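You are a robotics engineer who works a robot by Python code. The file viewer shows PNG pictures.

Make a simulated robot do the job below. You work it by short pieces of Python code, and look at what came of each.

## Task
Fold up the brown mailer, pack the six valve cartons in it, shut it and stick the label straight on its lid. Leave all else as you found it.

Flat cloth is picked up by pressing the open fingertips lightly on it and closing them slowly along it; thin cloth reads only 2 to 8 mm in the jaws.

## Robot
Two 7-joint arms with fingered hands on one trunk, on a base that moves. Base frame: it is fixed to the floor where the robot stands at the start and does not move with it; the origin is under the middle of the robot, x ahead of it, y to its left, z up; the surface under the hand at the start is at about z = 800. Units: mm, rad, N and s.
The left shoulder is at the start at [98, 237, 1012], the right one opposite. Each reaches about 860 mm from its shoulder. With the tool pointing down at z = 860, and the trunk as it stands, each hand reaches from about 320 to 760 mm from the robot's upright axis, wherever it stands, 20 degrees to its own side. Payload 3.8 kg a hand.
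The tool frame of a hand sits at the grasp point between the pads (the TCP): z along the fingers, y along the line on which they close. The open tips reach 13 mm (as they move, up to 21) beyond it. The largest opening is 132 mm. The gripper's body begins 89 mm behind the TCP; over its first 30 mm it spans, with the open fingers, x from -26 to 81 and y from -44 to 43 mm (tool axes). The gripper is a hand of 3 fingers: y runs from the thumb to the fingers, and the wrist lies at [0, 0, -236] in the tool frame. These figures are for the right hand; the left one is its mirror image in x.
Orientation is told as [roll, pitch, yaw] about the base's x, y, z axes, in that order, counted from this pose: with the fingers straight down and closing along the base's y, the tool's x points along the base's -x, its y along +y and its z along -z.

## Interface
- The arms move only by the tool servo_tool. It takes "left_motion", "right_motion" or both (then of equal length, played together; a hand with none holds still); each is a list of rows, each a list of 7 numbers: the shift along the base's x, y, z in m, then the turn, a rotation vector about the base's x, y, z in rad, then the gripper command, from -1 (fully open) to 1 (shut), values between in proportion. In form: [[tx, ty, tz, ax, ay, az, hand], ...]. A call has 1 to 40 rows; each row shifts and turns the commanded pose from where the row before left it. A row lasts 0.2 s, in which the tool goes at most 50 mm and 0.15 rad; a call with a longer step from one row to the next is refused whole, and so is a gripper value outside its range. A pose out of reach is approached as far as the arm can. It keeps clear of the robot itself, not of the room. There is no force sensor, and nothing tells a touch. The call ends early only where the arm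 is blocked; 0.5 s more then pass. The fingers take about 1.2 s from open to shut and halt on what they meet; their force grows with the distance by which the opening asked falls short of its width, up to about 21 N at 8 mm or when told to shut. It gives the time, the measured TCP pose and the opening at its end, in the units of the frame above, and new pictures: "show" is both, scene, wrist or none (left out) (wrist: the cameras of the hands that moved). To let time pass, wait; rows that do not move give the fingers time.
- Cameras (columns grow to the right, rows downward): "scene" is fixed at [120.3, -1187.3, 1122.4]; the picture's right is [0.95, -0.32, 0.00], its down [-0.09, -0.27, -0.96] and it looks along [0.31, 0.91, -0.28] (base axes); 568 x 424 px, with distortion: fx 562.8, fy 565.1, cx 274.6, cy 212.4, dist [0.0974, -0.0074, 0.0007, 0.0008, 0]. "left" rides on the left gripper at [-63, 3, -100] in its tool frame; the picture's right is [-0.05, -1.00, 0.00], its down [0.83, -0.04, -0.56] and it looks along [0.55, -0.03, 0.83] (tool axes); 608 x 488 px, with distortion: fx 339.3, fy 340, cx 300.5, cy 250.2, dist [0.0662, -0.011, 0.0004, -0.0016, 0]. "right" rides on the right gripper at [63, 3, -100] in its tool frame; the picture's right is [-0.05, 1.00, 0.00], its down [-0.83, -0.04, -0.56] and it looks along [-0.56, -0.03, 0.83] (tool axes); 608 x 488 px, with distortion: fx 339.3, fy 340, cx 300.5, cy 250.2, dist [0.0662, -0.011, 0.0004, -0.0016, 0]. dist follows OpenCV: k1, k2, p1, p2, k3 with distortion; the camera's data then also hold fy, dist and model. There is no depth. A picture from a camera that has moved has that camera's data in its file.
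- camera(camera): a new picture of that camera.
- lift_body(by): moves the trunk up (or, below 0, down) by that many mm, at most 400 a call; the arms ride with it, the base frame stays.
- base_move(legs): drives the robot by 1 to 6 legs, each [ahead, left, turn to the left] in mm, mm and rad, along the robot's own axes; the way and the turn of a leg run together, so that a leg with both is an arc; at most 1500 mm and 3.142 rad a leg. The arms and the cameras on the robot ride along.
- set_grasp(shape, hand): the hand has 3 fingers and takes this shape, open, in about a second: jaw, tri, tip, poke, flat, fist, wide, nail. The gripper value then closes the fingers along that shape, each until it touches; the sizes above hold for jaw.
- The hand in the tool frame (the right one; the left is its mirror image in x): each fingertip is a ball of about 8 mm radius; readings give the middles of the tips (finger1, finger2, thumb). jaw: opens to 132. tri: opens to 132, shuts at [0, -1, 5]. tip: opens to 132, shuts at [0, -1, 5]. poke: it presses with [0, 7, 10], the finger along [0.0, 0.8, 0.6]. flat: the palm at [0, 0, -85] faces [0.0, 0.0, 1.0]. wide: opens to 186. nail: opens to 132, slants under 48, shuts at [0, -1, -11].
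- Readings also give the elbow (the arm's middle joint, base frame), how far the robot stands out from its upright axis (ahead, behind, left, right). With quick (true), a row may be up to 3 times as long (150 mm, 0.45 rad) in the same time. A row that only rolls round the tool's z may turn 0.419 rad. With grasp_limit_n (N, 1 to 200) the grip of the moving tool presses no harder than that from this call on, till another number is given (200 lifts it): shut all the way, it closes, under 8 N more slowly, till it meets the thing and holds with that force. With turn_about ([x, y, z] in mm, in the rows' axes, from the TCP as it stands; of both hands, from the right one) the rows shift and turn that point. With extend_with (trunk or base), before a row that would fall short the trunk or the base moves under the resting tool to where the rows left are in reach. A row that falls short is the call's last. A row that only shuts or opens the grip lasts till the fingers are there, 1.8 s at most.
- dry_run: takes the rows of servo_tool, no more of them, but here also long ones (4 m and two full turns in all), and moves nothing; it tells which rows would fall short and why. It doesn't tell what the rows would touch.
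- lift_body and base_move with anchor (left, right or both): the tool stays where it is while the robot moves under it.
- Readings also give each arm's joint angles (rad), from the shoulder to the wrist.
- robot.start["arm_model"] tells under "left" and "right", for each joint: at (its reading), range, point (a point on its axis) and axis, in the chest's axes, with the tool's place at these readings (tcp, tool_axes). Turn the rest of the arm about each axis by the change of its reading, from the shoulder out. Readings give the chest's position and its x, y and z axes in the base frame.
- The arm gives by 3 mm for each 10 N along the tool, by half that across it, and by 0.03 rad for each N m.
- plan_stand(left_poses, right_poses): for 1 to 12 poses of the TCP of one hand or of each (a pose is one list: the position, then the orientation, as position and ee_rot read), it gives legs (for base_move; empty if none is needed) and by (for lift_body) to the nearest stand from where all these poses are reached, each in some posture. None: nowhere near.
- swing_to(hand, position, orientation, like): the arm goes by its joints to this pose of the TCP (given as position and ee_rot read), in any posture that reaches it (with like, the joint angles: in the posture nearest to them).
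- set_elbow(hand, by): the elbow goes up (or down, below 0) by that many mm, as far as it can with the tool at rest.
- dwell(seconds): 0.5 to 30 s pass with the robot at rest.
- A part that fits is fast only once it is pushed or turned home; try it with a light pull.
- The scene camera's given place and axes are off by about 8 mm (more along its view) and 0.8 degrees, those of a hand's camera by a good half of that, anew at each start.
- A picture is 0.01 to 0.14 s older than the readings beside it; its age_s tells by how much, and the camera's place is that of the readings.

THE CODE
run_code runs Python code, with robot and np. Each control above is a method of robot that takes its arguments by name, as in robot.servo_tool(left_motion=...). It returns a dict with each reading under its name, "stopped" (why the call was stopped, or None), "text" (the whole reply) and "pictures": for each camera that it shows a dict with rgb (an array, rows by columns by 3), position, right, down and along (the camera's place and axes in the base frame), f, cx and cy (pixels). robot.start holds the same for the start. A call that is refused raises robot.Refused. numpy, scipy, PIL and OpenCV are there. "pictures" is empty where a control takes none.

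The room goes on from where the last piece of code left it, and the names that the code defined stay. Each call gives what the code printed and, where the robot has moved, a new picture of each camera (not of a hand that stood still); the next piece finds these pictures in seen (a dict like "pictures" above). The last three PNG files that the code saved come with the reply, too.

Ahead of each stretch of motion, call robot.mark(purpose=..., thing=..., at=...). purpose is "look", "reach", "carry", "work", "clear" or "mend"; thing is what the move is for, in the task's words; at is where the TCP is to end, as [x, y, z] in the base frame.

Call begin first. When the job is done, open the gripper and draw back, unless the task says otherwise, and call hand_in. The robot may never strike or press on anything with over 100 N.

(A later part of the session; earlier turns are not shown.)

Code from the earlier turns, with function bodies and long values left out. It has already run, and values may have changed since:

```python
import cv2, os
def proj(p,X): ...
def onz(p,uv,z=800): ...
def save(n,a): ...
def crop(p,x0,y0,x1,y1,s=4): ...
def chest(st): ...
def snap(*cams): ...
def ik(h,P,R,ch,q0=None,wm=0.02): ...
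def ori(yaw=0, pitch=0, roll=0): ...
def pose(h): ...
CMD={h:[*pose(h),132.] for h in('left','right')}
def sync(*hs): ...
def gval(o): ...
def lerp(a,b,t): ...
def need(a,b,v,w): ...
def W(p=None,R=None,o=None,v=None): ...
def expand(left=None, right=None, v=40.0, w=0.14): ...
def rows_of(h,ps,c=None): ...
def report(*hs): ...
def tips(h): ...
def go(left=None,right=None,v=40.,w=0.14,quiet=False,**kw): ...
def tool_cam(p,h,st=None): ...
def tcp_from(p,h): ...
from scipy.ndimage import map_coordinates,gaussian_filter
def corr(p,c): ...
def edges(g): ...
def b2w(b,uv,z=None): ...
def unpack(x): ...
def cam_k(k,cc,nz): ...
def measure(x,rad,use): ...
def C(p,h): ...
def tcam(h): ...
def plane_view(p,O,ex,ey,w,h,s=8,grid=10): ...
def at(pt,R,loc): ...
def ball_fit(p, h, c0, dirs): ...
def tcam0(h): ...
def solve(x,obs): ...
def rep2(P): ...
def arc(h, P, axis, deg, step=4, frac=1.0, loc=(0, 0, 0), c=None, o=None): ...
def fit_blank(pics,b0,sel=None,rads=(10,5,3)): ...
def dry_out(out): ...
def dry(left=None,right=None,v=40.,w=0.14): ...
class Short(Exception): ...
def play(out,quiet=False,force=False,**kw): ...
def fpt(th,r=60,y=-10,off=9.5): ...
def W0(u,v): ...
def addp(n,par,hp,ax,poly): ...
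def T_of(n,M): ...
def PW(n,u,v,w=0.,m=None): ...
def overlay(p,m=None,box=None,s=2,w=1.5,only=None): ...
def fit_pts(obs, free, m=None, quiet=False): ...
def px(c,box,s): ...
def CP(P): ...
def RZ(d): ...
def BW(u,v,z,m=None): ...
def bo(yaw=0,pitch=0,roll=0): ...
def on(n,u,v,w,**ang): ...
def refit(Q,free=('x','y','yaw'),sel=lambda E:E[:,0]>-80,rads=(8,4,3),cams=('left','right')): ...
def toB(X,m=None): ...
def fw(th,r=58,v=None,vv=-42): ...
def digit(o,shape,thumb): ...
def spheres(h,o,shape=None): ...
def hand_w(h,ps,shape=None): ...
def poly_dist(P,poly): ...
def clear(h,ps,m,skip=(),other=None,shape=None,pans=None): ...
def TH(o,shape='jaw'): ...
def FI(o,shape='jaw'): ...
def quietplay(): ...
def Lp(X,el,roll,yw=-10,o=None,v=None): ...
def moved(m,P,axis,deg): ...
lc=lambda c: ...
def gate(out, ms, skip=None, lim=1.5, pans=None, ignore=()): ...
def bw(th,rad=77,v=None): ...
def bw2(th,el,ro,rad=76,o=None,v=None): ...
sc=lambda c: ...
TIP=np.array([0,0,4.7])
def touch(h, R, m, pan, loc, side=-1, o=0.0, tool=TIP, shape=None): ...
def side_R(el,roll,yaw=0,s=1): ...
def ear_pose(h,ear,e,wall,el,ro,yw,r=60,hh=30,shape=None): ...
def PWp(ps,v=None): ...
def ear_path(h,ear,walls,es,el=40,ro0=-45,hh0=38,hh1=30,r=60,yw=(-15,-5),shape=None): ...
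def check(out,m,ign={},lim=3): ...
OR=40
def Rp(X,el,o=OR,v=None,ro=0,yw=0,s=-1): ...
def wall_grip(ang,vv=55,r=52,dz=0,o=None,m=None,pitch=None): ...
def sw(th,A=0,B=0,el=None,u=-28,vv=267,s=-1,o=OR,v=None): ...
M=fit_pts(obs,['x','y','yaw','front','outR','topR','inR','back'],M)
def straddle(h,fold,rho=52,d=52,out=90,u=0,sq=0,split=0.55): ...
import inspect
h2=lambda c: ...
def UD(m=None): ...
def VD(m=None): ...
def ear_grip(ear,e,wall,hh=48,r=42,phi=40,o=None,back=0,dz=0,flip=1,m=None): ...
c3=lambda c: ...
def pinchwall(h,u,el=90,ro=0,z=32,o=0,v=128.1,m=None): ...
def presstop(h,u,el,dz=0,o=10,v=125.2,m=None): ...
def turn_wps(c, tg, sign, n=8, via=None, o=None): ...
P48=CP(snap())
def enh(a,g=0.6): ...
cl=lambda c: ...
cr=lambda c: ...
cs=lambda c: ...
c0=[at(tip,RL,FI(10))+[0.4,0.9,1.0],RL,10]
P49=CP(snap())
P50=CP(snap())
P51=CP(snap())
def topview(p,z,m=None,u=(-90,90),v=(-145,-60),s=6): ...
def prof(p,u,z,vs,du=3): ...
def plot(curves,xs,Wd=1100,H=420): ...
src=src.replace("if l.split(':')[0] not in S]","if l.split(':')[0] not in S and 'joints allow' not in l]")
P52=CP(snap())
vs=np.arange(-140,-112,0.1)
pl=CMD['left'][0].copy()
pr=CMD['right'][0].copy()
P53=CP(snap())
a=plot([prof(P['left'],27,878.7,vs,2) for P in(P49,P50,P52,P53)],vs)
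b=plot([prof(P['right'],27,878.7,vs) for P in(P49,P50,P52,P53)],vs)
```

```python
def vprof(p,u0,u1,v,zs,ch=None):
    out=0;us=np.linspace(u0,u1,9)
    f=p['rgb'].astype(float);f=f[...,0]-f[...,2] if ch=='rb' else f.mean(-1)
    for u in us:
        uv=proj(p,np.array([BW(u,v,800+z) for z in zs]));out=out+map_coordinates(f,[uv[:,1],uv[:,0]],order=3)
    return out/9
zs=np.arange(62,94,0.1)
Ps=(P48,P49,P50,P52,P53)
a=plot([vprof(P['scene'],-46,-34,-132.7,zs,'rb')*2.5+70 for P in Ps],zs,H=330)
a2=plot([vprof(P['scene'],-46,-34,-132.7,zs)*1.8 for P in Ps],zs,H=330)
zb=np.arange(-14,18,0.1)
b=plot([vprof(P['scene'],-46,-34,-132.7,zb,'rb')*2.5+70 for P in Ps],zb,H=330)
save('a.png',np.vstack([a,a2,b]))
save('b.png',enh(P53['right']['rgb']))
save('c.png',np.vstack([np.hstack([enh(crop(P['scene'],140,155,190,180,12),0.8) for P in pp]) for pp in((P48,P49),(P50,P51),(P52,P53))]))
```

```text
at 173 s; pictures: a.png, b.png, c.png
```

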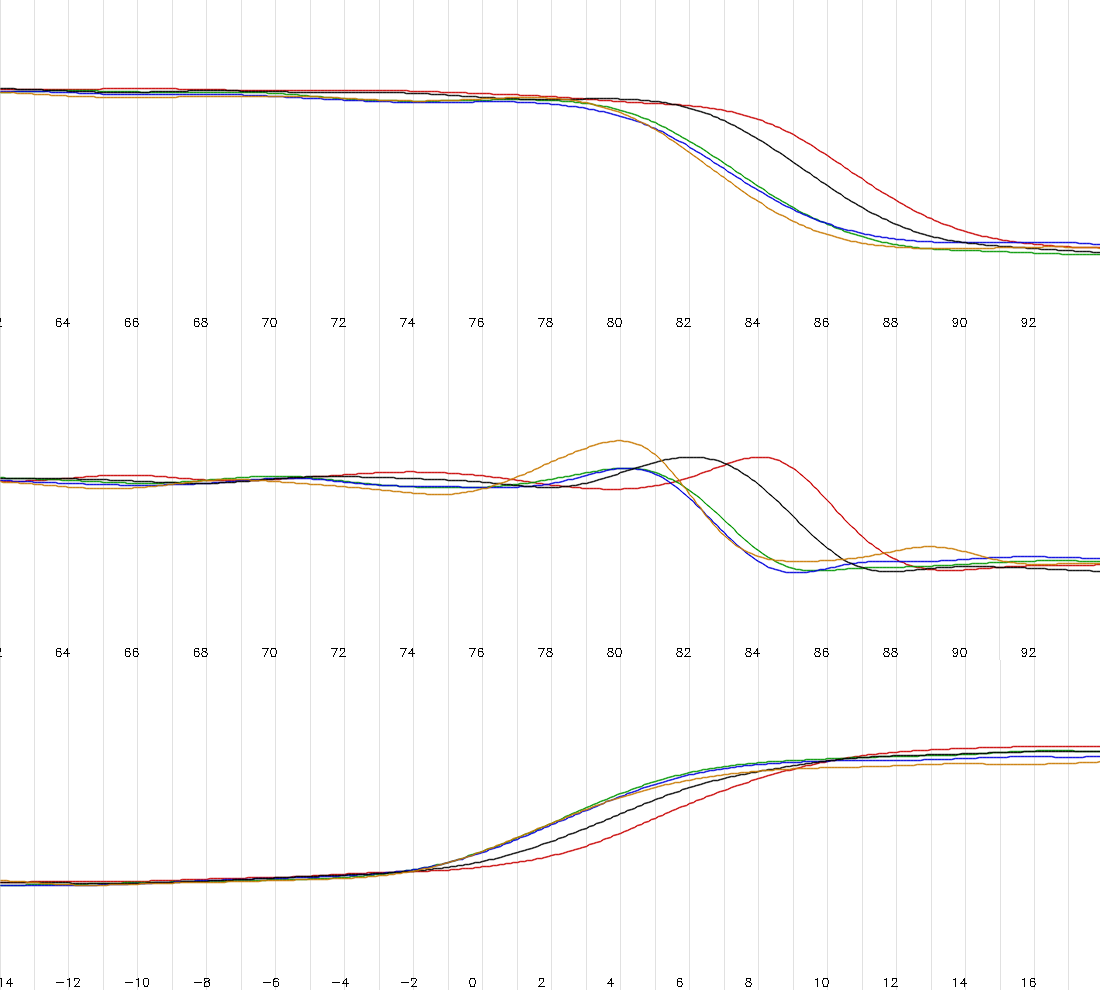

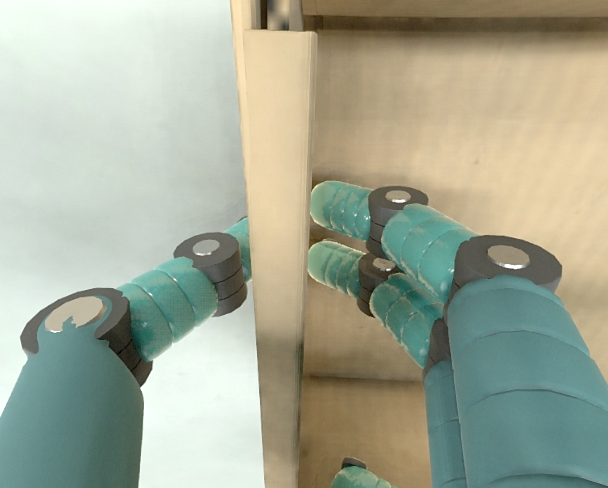

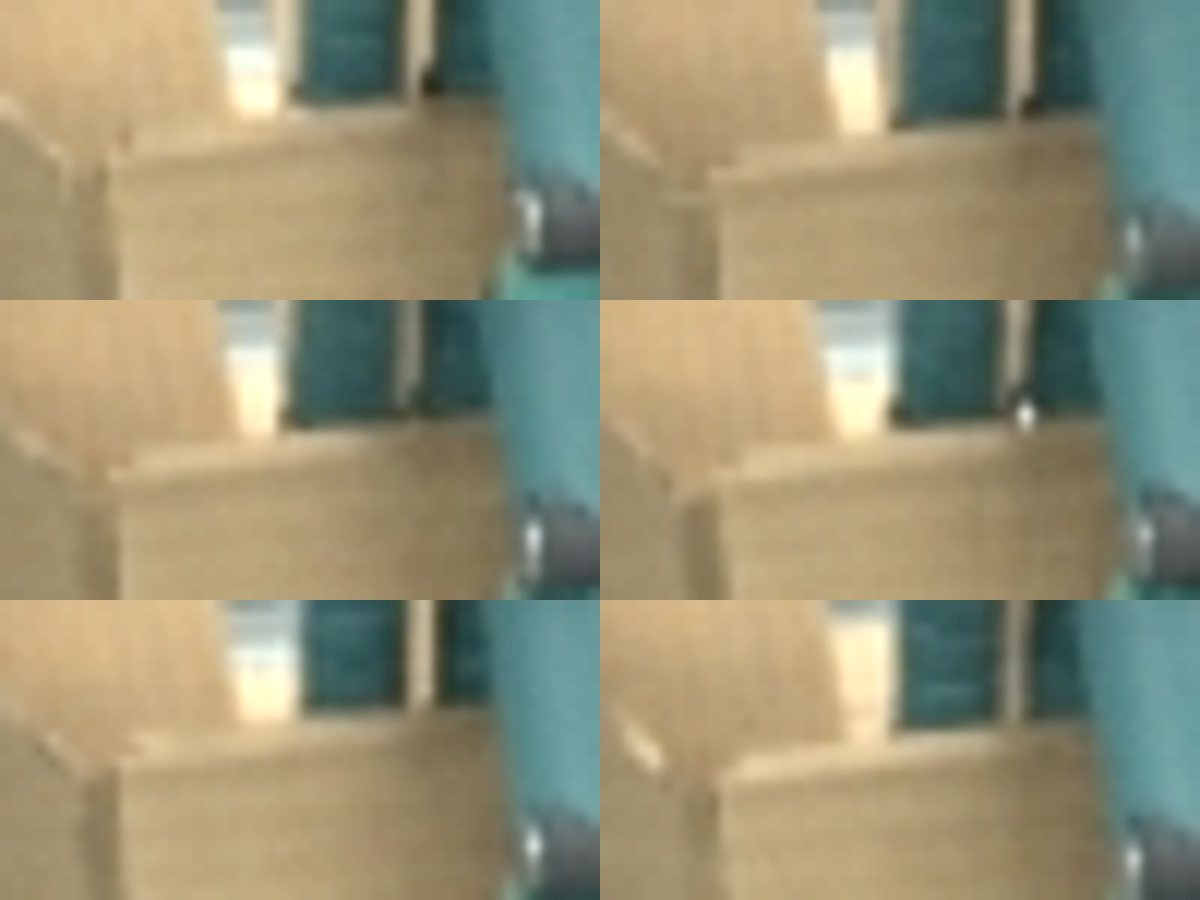

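```python
Ps={'48':P48,'49':P49,'50':P50,'51':P51,'52':P52,'53':P53}
ims=[]
for k,P in Ps.items():
    a=enh(topview(P['right'],875,u=(-88,-74),v=(-138,-120),s=22));cv2.putText(a,k,(5,20),0,0.7,(255,0,0),2);ims.append(a)
save('a.png',np.vstack([np.hstack(ims[:3]),np.hstack(ims[3:])]))
# front wall, left end: outer edge position at two heights; back wall/lid: from the scene
def uprof(p,us,v,z0,z1,ch='rb'):
    f=p['rgb'].astype(float);f=f[...,0]-f[...,2] if ch=='rb' else f.mean(-1);out=0
    for z in np.linspace(z0,z1,7):
        uv=proj(p,np.array([BW(u,v,800+z) for u in us]));out=out+map_coordinates(f,[uv[:,1],uv[:,0]],order=3)
    return out/7
def cross(xs,y):
    mid=(y[:10].mean()+y[-10:].mean())/2;i=np.where(np.diff(np.sign(y-mid))!=0)[0];return round(float(xs[i[0]]),1) if len(i) else None
for k,P in Ps.items():
    us=np.arange(-105,-72,0.1);u2=np.arange(70,125,0.1);u3=np.arange(70,102,0.1)
    print(k,'front top',cross(us,uprof(P['scene'],us,130,58,70)),'wing',cross(u2,uprof(P['scene'],u2,-185.7,150,200)),'back top',cross(u3,uprof(P['scene'],u3,-130,62,72)),'back foot',cross(u3,uprof(P['scene'],u3,-132,8,18)))
save('b.png',np.hstack([enh(crop(P['scene'],210,140,250,200,7),0.8) for P in(P50,P51,P52,P53)]))
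```

```text
48 front top -87.8 wing 87.5 back top 83.2 back foot 82.8
49 front top -87.1 wing 92.1 back top 83.6 back foot 82.7
50 front top -87.1 wing 92.5 back top 83.6 back foot 82.9
51 front top -87.8 wing 113.4 back top 88.9 back foot 84.2
52 front top -86.2 wing 114.0 back top 88.8 back foot 83.5
53 front top -85.9 wing 114.2 back top 88.4 back foot 83.8
at 173 s; pictures: a.png, b.png
```

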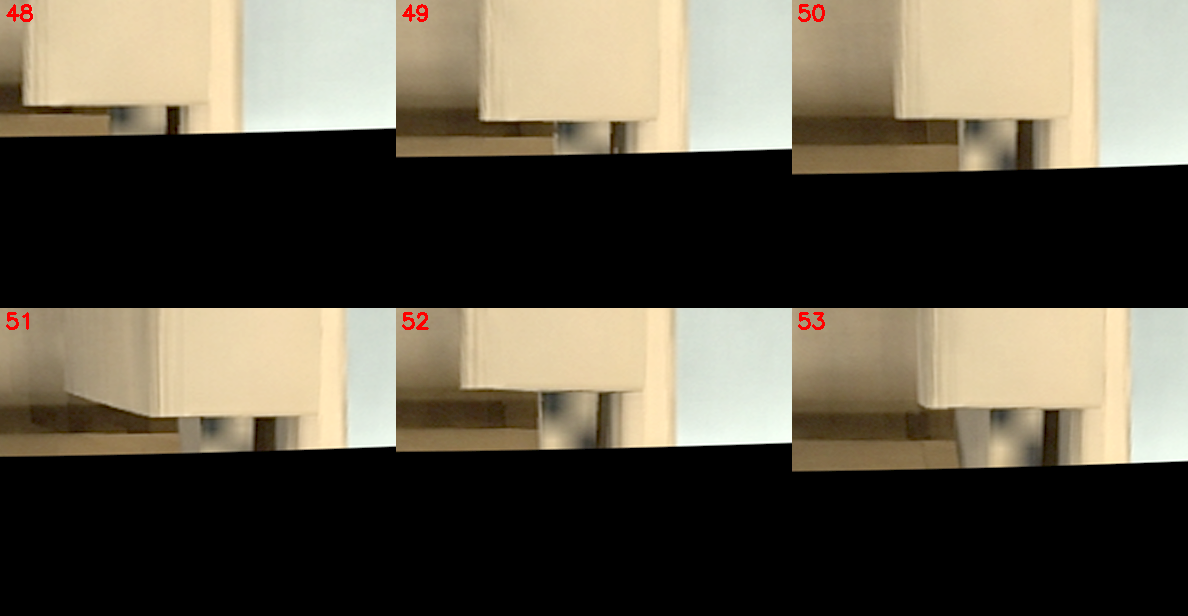

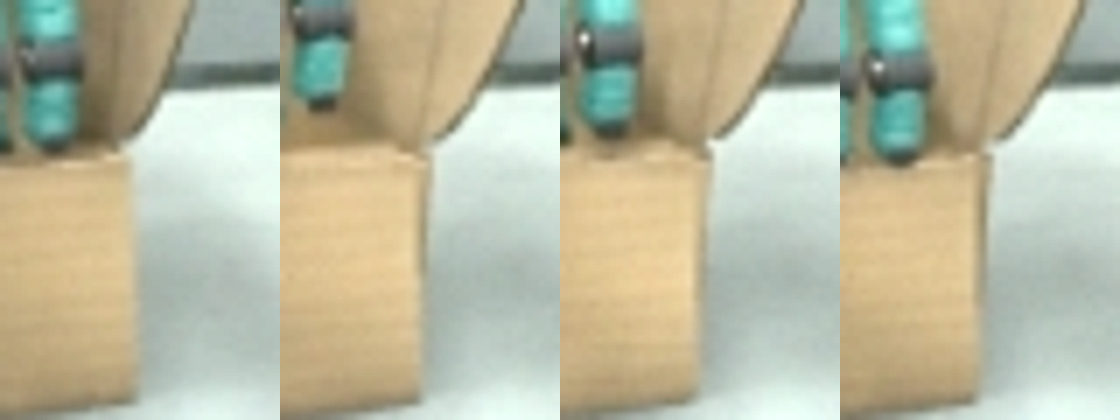

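```python
robot.mark(purpose='mend',thing='tabs of the right inner wall',at=(pl+[0,0,-24]).round().tolist())
go(right=[W(pr+[0,0,-3],None,0)],quiet=True)
go(left=[W(pl-VD()*5+[0,0,-1],v=8),W(pl-VD()*0.3,v=5),W(pl-VD()*0.3+[0,0,-14],v=5),W(pl-VD()*0.3+[0,0,-23],v=3),W(),W()],right=[W(),W(),W(pr+[0,0,-7]),W(pr+[0,0,-2],None,14),W(),W()],tol=22)
print([toB(x).round(1) for x in tips('left')])
P54=CP(snap())
def diag(Ps):
    vs=np.arange(-140,-112,0.1)
    a=plot([prof(P['left'],27,878.7,vs,2) for P in Ps],vs,H=300);b=plot([prof(P['right'],27,878.7,vs) for P in Ps],vs,H=300)
    save('a.png',np.vstack([a,b]));save('b.png',np.hstack([enh(crop(P['left'],335,95,385,195,8)) for P in Ps]))
    zs=np.arange(72,96,0.1);zb=np.arange(-10,14,0.1)
    for P in Ps:
        t,b_=cross(zs,vprof(P['scene'],-46,-34,-132.7,zs,'rb')),cross(zb,vprof(P['scene'],-46,-34,-132.7,zb,'rb'));print('top',t,'bottom',b_,'height',round(t-b_,1))
diag((P50,P53,P54))
```

```text
left pos [367.4 -52.5 882.7] err [-0.6 -1.4 13.9] rot err [-2.4 -0.8 -0.1] open 11.0 tips [[-12.3, 18.7, 6.1], [12.6, 14.4, 6.3], [-0.5, -14.0, 4.2]] 
    q [1.042, 0.264, -0.595, 1.567, -2.15, 1.504, 2.719] elb [180.0, 292.3, 970.7] t 176.8
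right pos [304.2 -75.5 824.1] err [ 0.7 -2.2 -0.9] rot err [-0.1 -0.2  0.1] open 14.5 tips [[12.2, 11.9, 3.0], [-12.3, 9.5, 4.2], [0.3, -14.1, 3.9]] 
    q [1.201, 0.796, -1.105, 1.89, 1.222, -1.585, -0.442] elb [194.0, -353.8, 1062.7] t 176.8
[array([  35.6, -130.5,   87.5]), array([  60.4, -126. ,   85.2]), array([  46.4, -101.4,   71.6])]
top 83.2 bottom 2.2 height 81.0
top 82.8 bottom 1.9 height 80.9
top 82.1 bottom 2.1 height 80.0
at 177 s; pictures: scene, left, a.png, b.png
```

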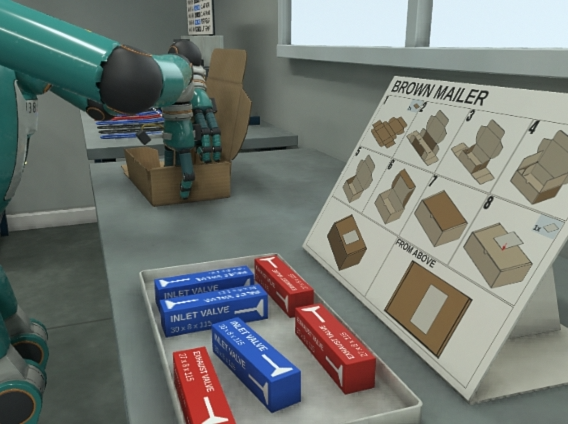

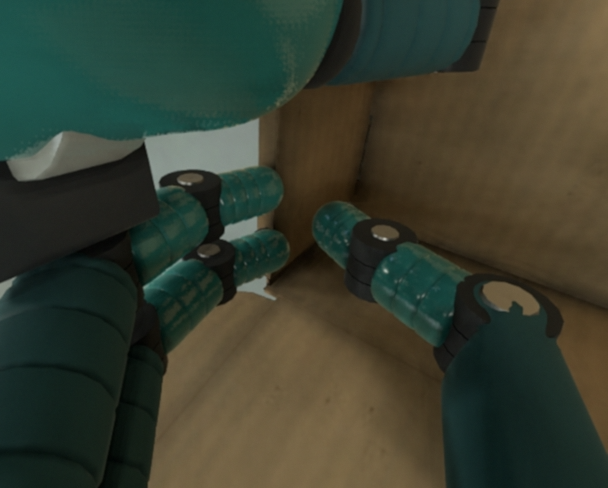

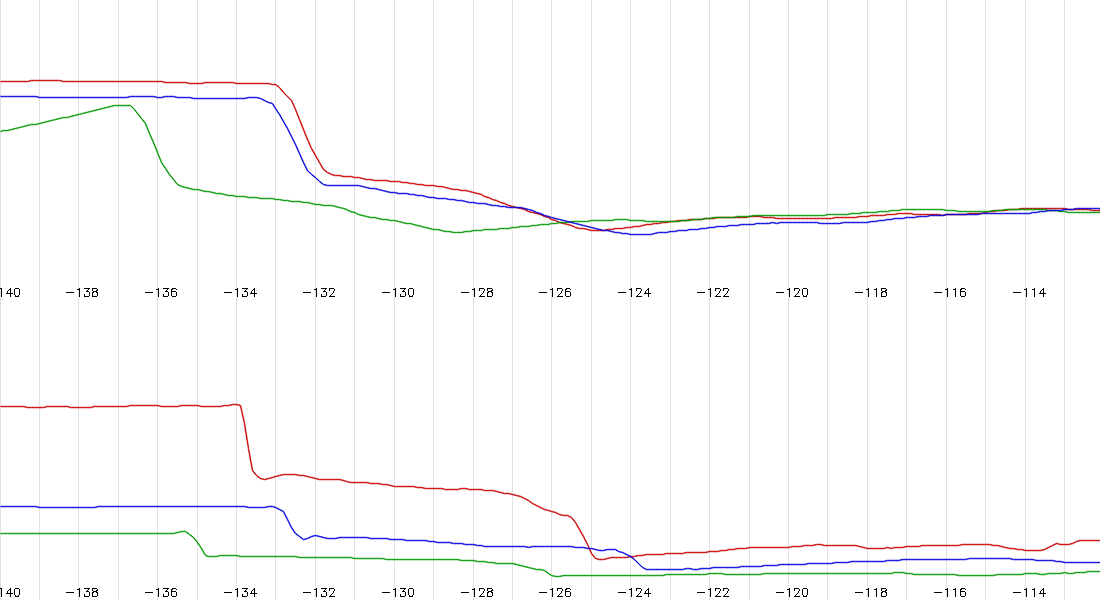

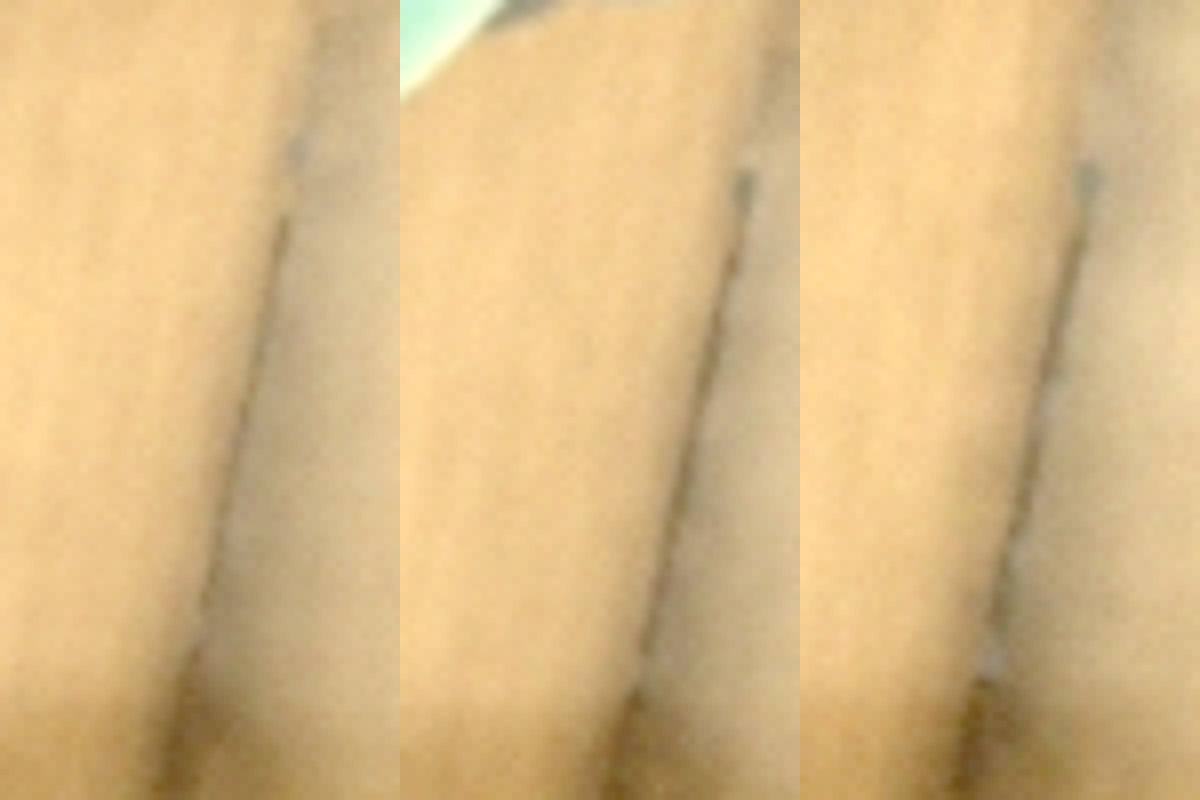

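```python
robot.mark(purpose='clear',thing='right side wall of the mailer',at=(pl+[0,0,6]).round().tolist())
go(left=[W(),W(),W(pl-VD()*0.3+[0,0,-2],v=4),W(pl+[0,0,8]+VD()*4,v=10)],right=[W(o=30),W(),W(),W()],tol=22)
P55=CP(snap())
diag((P51,P54,P55))
save('c.png',enh(P55['right']['rgb']))
```

```text
left pos [367.  -46.  899.1] err [-0.7  0.8 -0.7] rot err [-0.2  0.1  0. ] open 10.6 tips [[-11.3, 13.0, 4.9], [11.4, 13.5, 5.0], [-0.5, -14.0, 4.2]] 
    q [1.08, 0.272, -0.588, 1.587, -2.133, 1.573, 2.759] elb [190.3, 292.1, 981.6] t 180.0
right pos [303.2 -76.2 826.3] err [-0.3 -2.9  1.3] rot err [-0.1 -0.2  0.1] open 31.4 tips [[11.9, 22.5, 5.9], [-11.4, 23.4, 4.2], [0.3, -22.6, 4.3]] 
    q [1.204, 0.798, -1.103, 1.894, 1.223, -1.588, -0.44] elb [196.0, -354.6, 1063.3] t 180.0
top 83.5 bottom 1.8 height 81.7
top 82.1 bottom 2.1 height 80.0
top 82.4 bottom 2.9 height 79.5
at 180 s; pictures: scene, right, left, a.png, b.png, c.png
```

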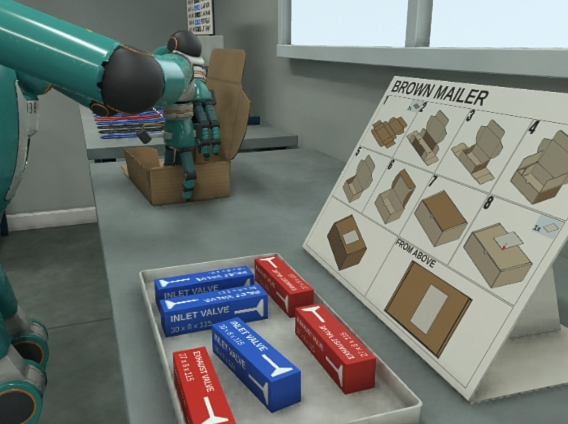

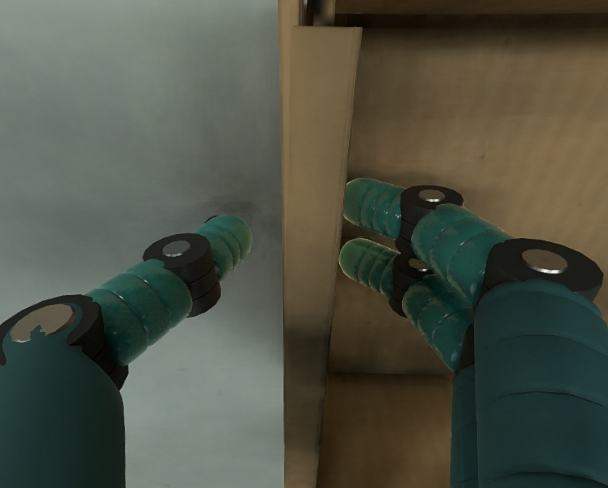

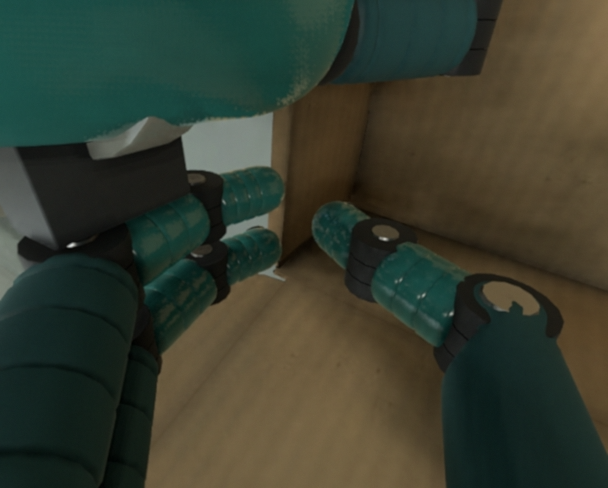

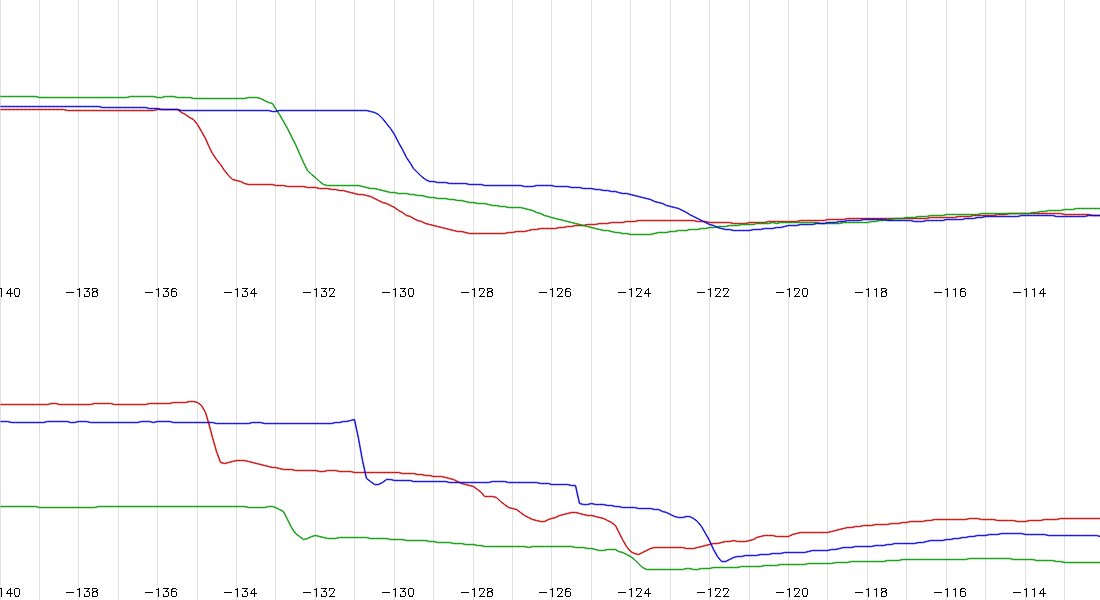

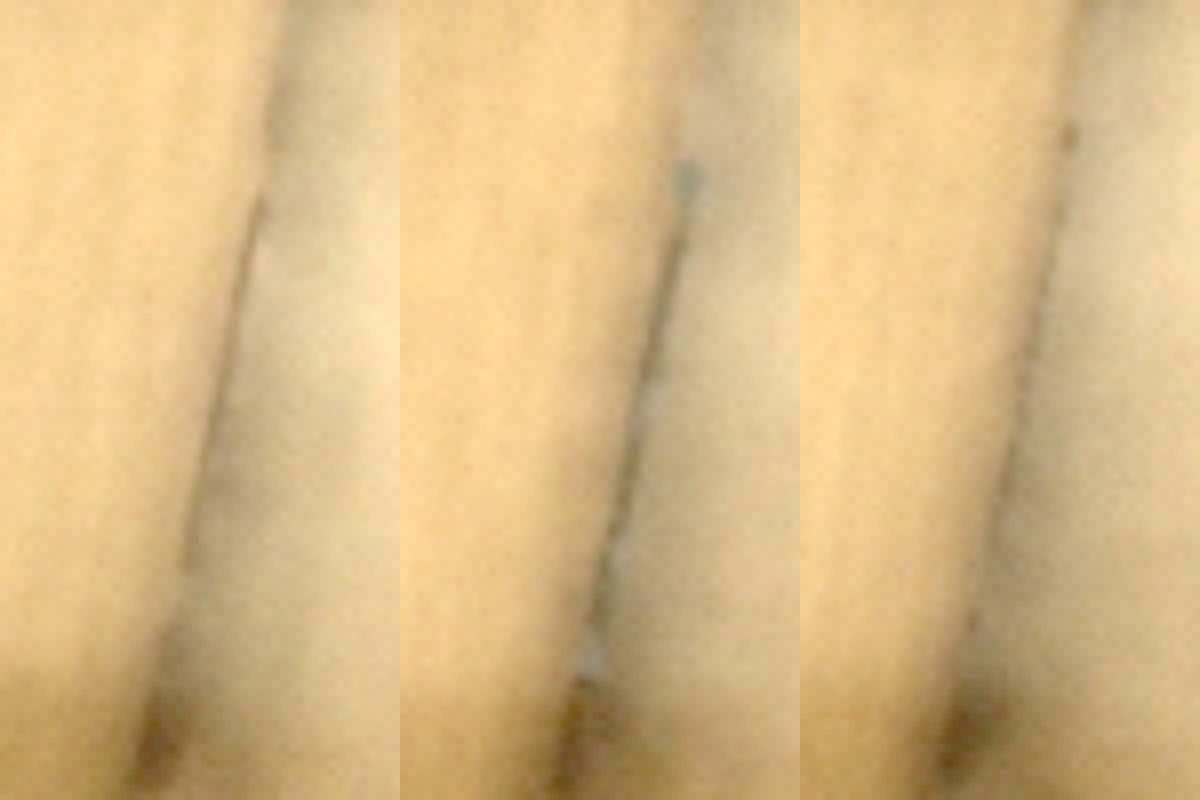

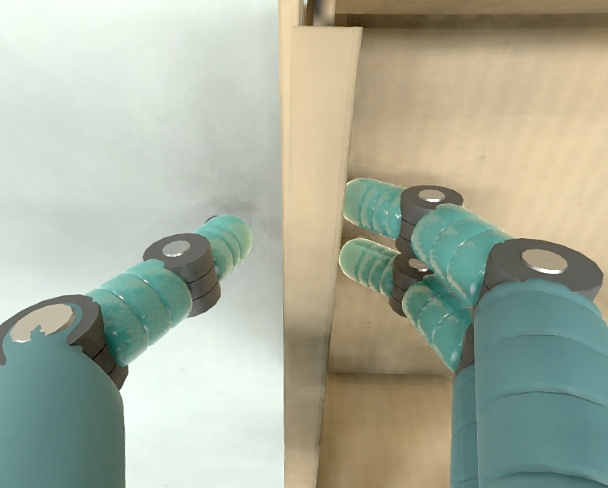

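```python
r,l,s_=P55['right'],P55['left'],P55['scene']
for uv in[(84,148),(88,160),(297,135),(90,163),(200,150)]:
    print(uv,[onz(s_,uv,z).round() for z in(750,800,850)])
save('c.png',overlay(s_,{**M,'back':85.5,'front':86,'lid':-6,'topR':90,'inR':90,'outR':91},box=(80,20,280,220),s=5))
print(OR)
M.update(back=85.5,front=86,lid=-6,topR=90,inR=90,outR=91,feR=90,beR=90,beL=86,feL=88)
for th,A in((8,0),(20,0),(35,0),(50,0),(70,0),(90,0),(90,20),(90,40),(90,60)):
    w_,m_=sw(th,A,0,u=-42,s=1);print(th,A,toB(w_[0]).round(),clear('left',list(w_[:3]),m_,skip=('thtip',))[:3])
```

```text
(84, 148) [array([[132., 921., 750.]]), array([[129., 639., 800.]]), array([[127., 356., 850.]])]
(88, 160) [array([[138., 699., 750.]]), array([[135., 446., 800.]]), array([[132., 193., 850.]])]
(297, 135) [array([[946., 912., 750.]]), array([[836., 630., 800.]]), array([[725., 349., 850.]])]
(90, 163) [array([[142., 648., 750.]]), array([[138., 402., 800.]]), array([[135., 156., 850.]])]
(200, 150) [array([[512., 741., 750.]]), array([[459., 482., 800.]]), array([[406., 223., 850.]])]
40
8 0 [-42. 257.  38.] [('table', (0.1, 'th1')), ('inL', (0.6, 'th2')), ('topL', (45.9, 'f1tip'))]
20 0 [-42. 251.  66.] [('inL', (1.4, 'th2')), ('table', (30.4, 'thtip')), ('topL', (50.7, 'th2'))]
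35 0 [-42. 235.  97.] [('inL', (2.4, 'th2')), ('topL', (50.6, 'th2')), ('outL', (56.6, 'th2'))]
50 0 [-42. 210. 124.] [('inL', (3.2, 'th2')), ('topL', (50.3, 'th2')), ('outL', (56.4, 'th2'))]
70 0 [-42. 167. 148.] [('inL', (3.9, 'th2')), ('topL', (49.9, 'th2')), ('outL', (56.0, 'th2'))]
90 0 [-42. 118. 155.] [('inL', (4.6, 'th2')), ('topL', (49.4, 'th2')), ('outL', (55.4, 'th2'))]
90 20 [-42.  96. 154.] [('inL', (5.4, 'th2')), ('topL', (48.3, 'th2')), ('outL', (54.3, 'th2'))]
90 40 [-42.  75. 144.] [('inL', (5.7, 'th2')), ('topL', (46.9, 'th2')), ('outL', (52.9, 'th2'))]
90 60 [-42.  58. 129.] [('inL', (5.7, 'th2')), ('topL', (45.5, 'th2')), ('outL', (51.4, 'th2'))]
at 180 s; pictures: c.png
```

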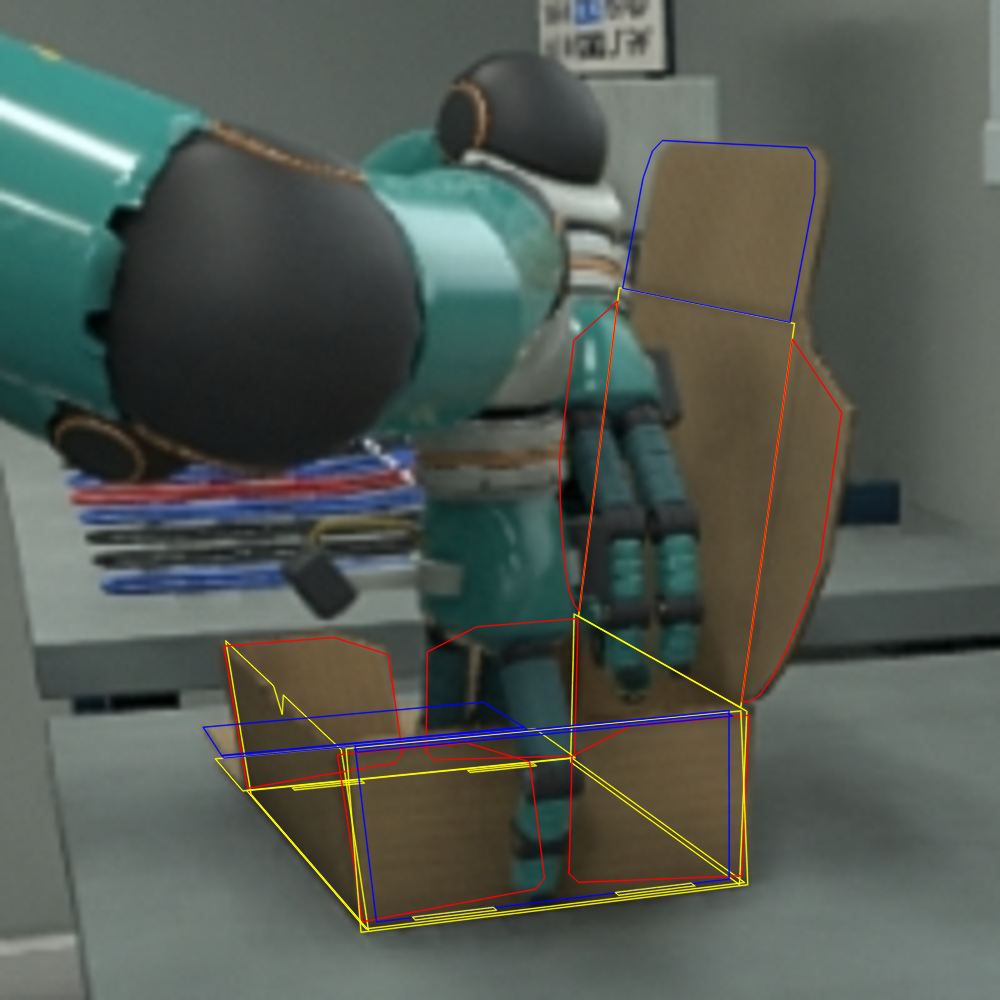

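```python
Lpre=Rp(BW(-42,312,822),27,40,s=1)
Lmid=Rp(BW(-5,120,905),46,28,s=1);Lmid2=Rp(BW(-32,250,872),33,38,s=1)
Rpre=wall_grip(86,vv=-15,r=52,dz=48,o=36,pitch=0)
pr=CMD['right'][0];Rr_=CMD['right'][1]
Rup=[BW(-20,-128,903),Rr_,32]
tw=turn_wps(Rup,list(Rpre[:3]),0,n=2,o=(32,36))
Lw=[Rp(BW(35,-20,900),56,18,s=1),Lmid,Lmid2,Lpre]
Rw=[W(pr+[0,0,40],None,32),PWp(Rup)]+tw
out=expand(left=Lw,right=Rw,v=45,w=0.148);print(len(out['left']))
for h in out: print(h,sorted([(c[1][0],i,c[0],c[1][1]) for i,p_ in enumerate(out[h]) for c in clear(h,p_,M,other=out['left' if h=='right' else 'right'][i])[:1]])[:5])
print(dry_out(out))
```

```text
18
left [(11.5, 17, 'table', 'th1'), (15.0, 0, 'other', 'f11/palm'), (20.6, 16, 'table', 'th1'), (24.4, 6, 'feL', 'thtip'), (25.1, 1, 'other', 'f1tip/f21')]
right [(10.1, 3, 'topR', 'f1tip'), (10.5, 0, 'outR', 'thtip'), (10.5, 2, 'inR', 'f1tip'), (11.1, 1, 'inR', 'f1tip'), (12.7, 4, 'topR', 'f1tip')]
every row is in reach
at 180 s; pictures: scene
```

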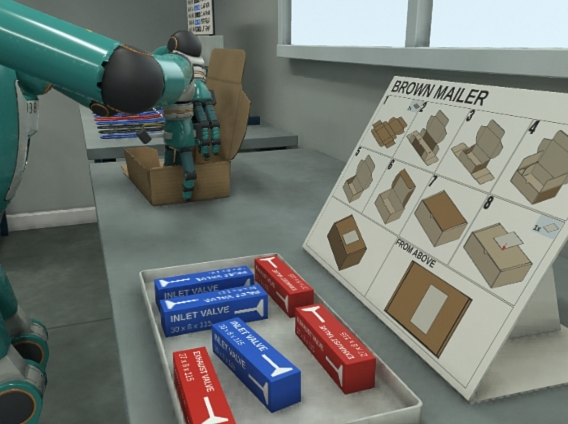

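```python
robot.mark(purpose='reach',thing='left side flap and front wall of the mailer',at=Lpre[0].round().tolist())
play(out)
P56=CP(snap())
save('a.png',overlay(P56['right'],s=2));save('b.png',overlay(P56['left'],s=2))
```

```text
left pos [243.7 354.  847.1] err [-0.5  2.  -2.6] rot err [-0.1  0.4 -0.1] open 39.7 tips [[-12.0, 28.2, 4.3], [11.7, 27.6, 6.1], [-0.4, -30.0, 3.4]] 
    q [0.161, 0.731, 0.291, 1.604, -1.309, 1.71, 1.693] elb [-64.4, 501.1, 925.9] t 184.5
right pos [228.1  30.6 906.6] err [ 0.2 -1.6  0.3] rot err [ 0.1 -0.1 -0. ] open 37.1 tips [[12.4, 26.1, 4.8], [-12.2, 25.6, 5.0], [0.8, -27.9, 3.7]] 
    q [1.463, 0.585, -1.159, 2.037, 1.393, -1.691, -1.511] elb [238.7, -268.4, 1111.0] t 184.5
at 185 s; pictures: scene, right, left, a.png, b.png
```

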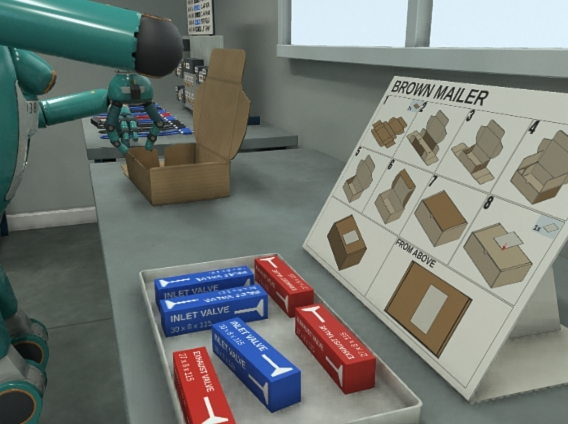

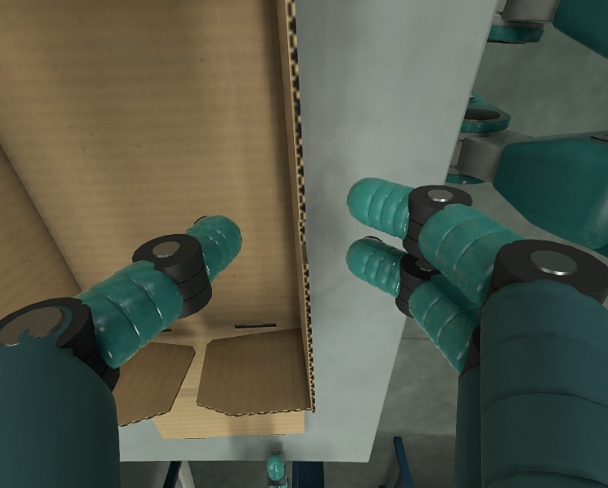

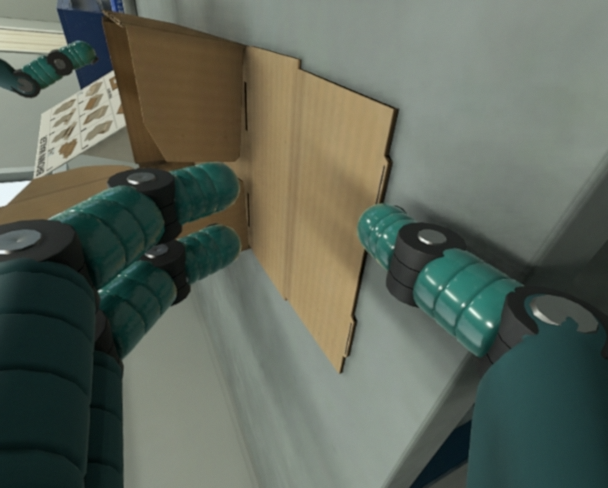

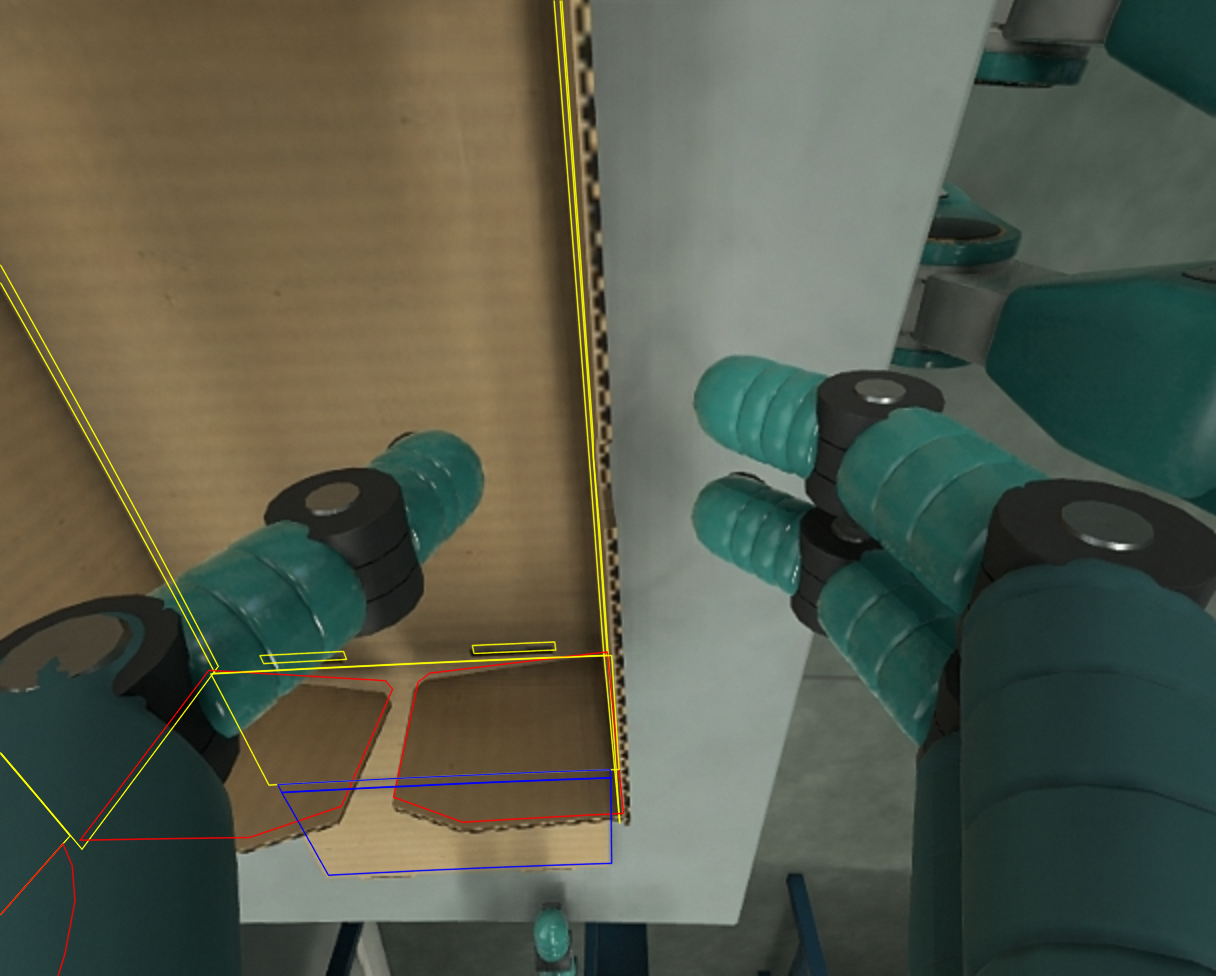

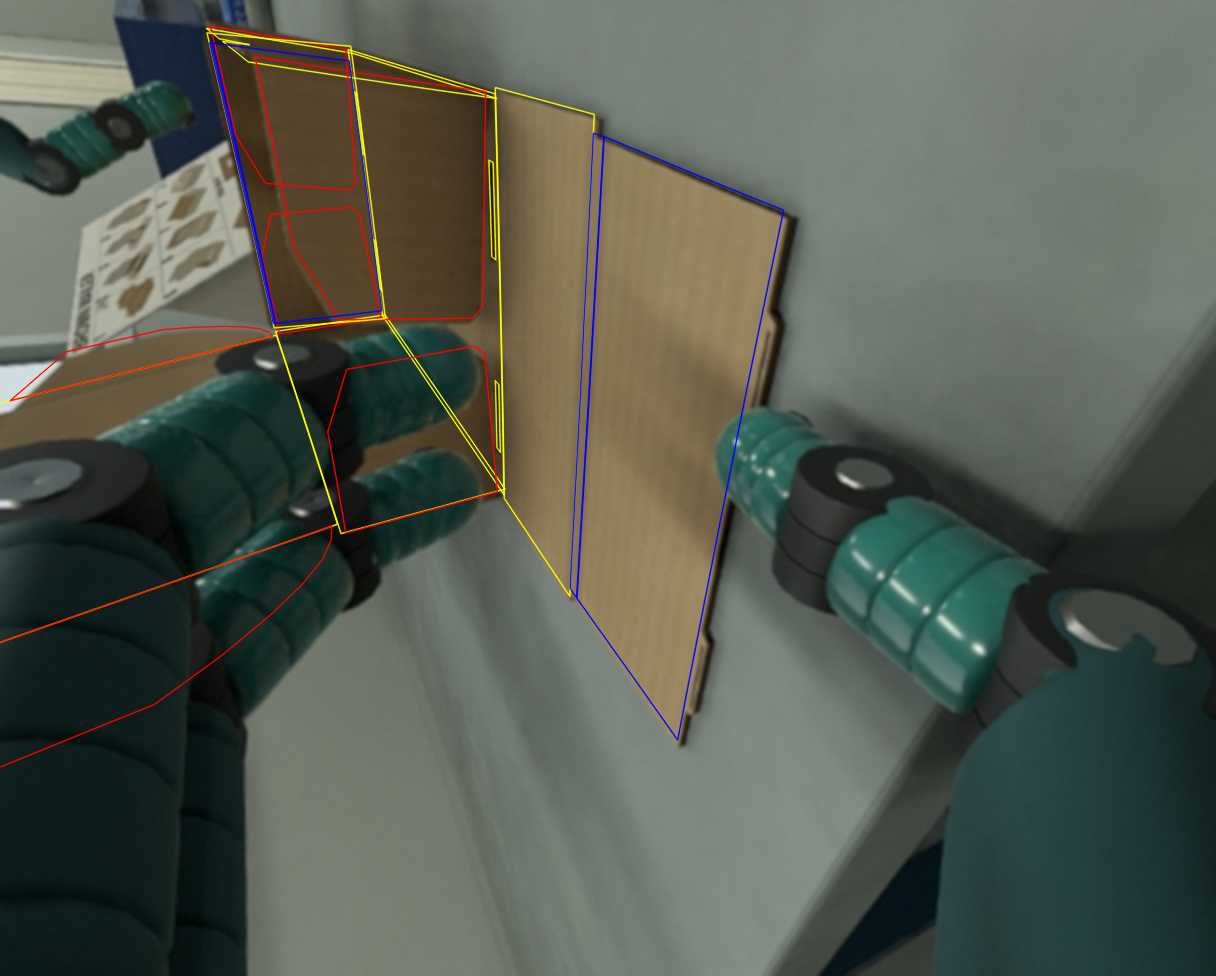

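```python
r,l,s_=P56['right'],P56['left'],P56['scene']
obs=[(l,'inL',(-75.8,286,1.5),h2((787,213))),(l,'inL',(75.8,286,1.5),h2((679,743))),(l,'outL',(-83,206.8,1.5),h2((597,117))),(l,'outL',(83,206.8,1.5),h2((571,599))),
(r,'floor',(-43.2,124.5,1.5),h2((512,651))),(r,'front',(-156.6,-100,0),(-156.6,100,0),h2((584,30))),(r,'front',(-156.6,128.5,0),h2((627,821))),
(r,'feL',(-138.5,205.2,0),h2((396,805))),(r,'feL',(-150.7,180.5,0),h2((466,828))),(r,'beL',(138.5,205.2,0),h2((340,821))),(r,'beL',(88.7,205.2,0),h2((391,706))),
(r,'floor',(79.7,-100,1.5),(79.7,100,1.5),h2((20,325))),(s_,'wingR',(227,-185.7,0),(286.5,-185.7,0),px((850,430),(80,20),5))]
m=fit_pts(obs,['x','y','yaw','front','back','feL','beL'])
M.update(m)
for n,u in(('beL',1),('feL',-1)): print(n,toB(PW(n,u*84.7,201,-1.5)).round(1),toB(PW(n,u*88.7,205.2,-1.5)).round(1))
def tipm(a): return moved(M,PW('floor',82.7,0,-1.5),VD(),a)
Lin=Rp(BW(-42,267,816),27,40,s=1)
for a in(12,14,16):
    m_=tipm(a);print(a,PW('front',-133,-15,0,m_).round()-PW('front',-133,-15,0).round(),[clear('left',[Lin[0]+VD()*d,Lin[1],40],m_)[:2] for d in(0,15)])
```

```text
{'x': 312.0, 'y': 55.4, 'yaw': 4.9, 'front': 84.2, 'back': 84.8, 'feL': 89.3, 'beL': 81.9} res [-0.4  0.3  0.2  0.5 -0.8  0.1 -0.2  0.   0.1 -0.9 -0.8  1.1  1.  -0.2 -0.2  0.6  0.3 -0.1  0.8  0.5 -0.9  1.6  0.1]
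beL [ 10.2 140.2  11.7] [  6.5 140.8  16. ]
feL [ -9.5 130.9  12.5] [ -5.7 130.9  16.9]
12 [15.  1. 34.] [[('inL', (0.2, 'th2')), ('table', (5.5, 'th1'))], [('inL', (1.9, 'th2')), ('table', (5.5, 'th1'))]]
14 [18.  2. 40.] [[('inL', (4.4, 'th2')), ('table', (5.5, 'th1'))], [('table', (5.5, 'th1')), ('inL', (6.2, 'th2'))]]
16 [21.  2. 45.] [[('table', (5.5, 'th1')), ('inL', (8.7, 'th2'))], [('table', (5.5, 'th1')), ('inL', (10.6, 'th2'))]]
at 185 s; pictures: none, as the robot has not moved
```

```python
g=wall_grip(84.5,vv=-15,r=52,o=26,pitch=0)
robot.mark(purpose='reach',thing='front wall of the mailer',at=g[0].round().tolist())
go(right=[W(g[0],g[1],26,25),W(o=0)],quiet=True)
wp=arc('right',PW('floor',82.7,0,-1.5),VD(),15,step=3.75,frac=0.5,loc=TIP)
Lin=Rp(BW(-42,267,818),27,40,s=1)
robot.mark(purpose='work',thing='left side flap of the mailer',at=Lin[0].round().tolist())
go(right=wp,left=[Rp(BW(-42,306,818),27,40,s=1)],v=14)
P57=CP(snap())
save('b.png',overlay(P57['left'],tipm(15),s=2))
```

```text
left pos [244.8 349.4 844.1] err [-0.2  2.2 -1.6] rot err [-0.1  0.4 -0.2] open 39.7 tips [[-12.0, 28.2, 4.3], [11.7, 27.6, 6.1], [-0.4, -30.0, 3.4]] 
    q [0.164, 0.723, 0.281, 1.604, -1.318, 1.7, 1.691] elb [-63.2, 499.4, 927.4] t 188.3
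right pos [247.8  33.  898.8] err [ 0.3 -1.9 -1.2] rot err [-0.  -0.2 -0.2] open 0.9 tips [[12.5, 7.3, 4.0], [-12.0, 5.2, 5.0], [-0.2, -8.2, 2.5]] 
    q [1.457, 0.56, -1.143, 1.854, 1.494, -1.693, -1.662] elb [240.8, -261.0, 1106.9] t 188.3
at 188 s; pictures: scene, right, left, b.png
```

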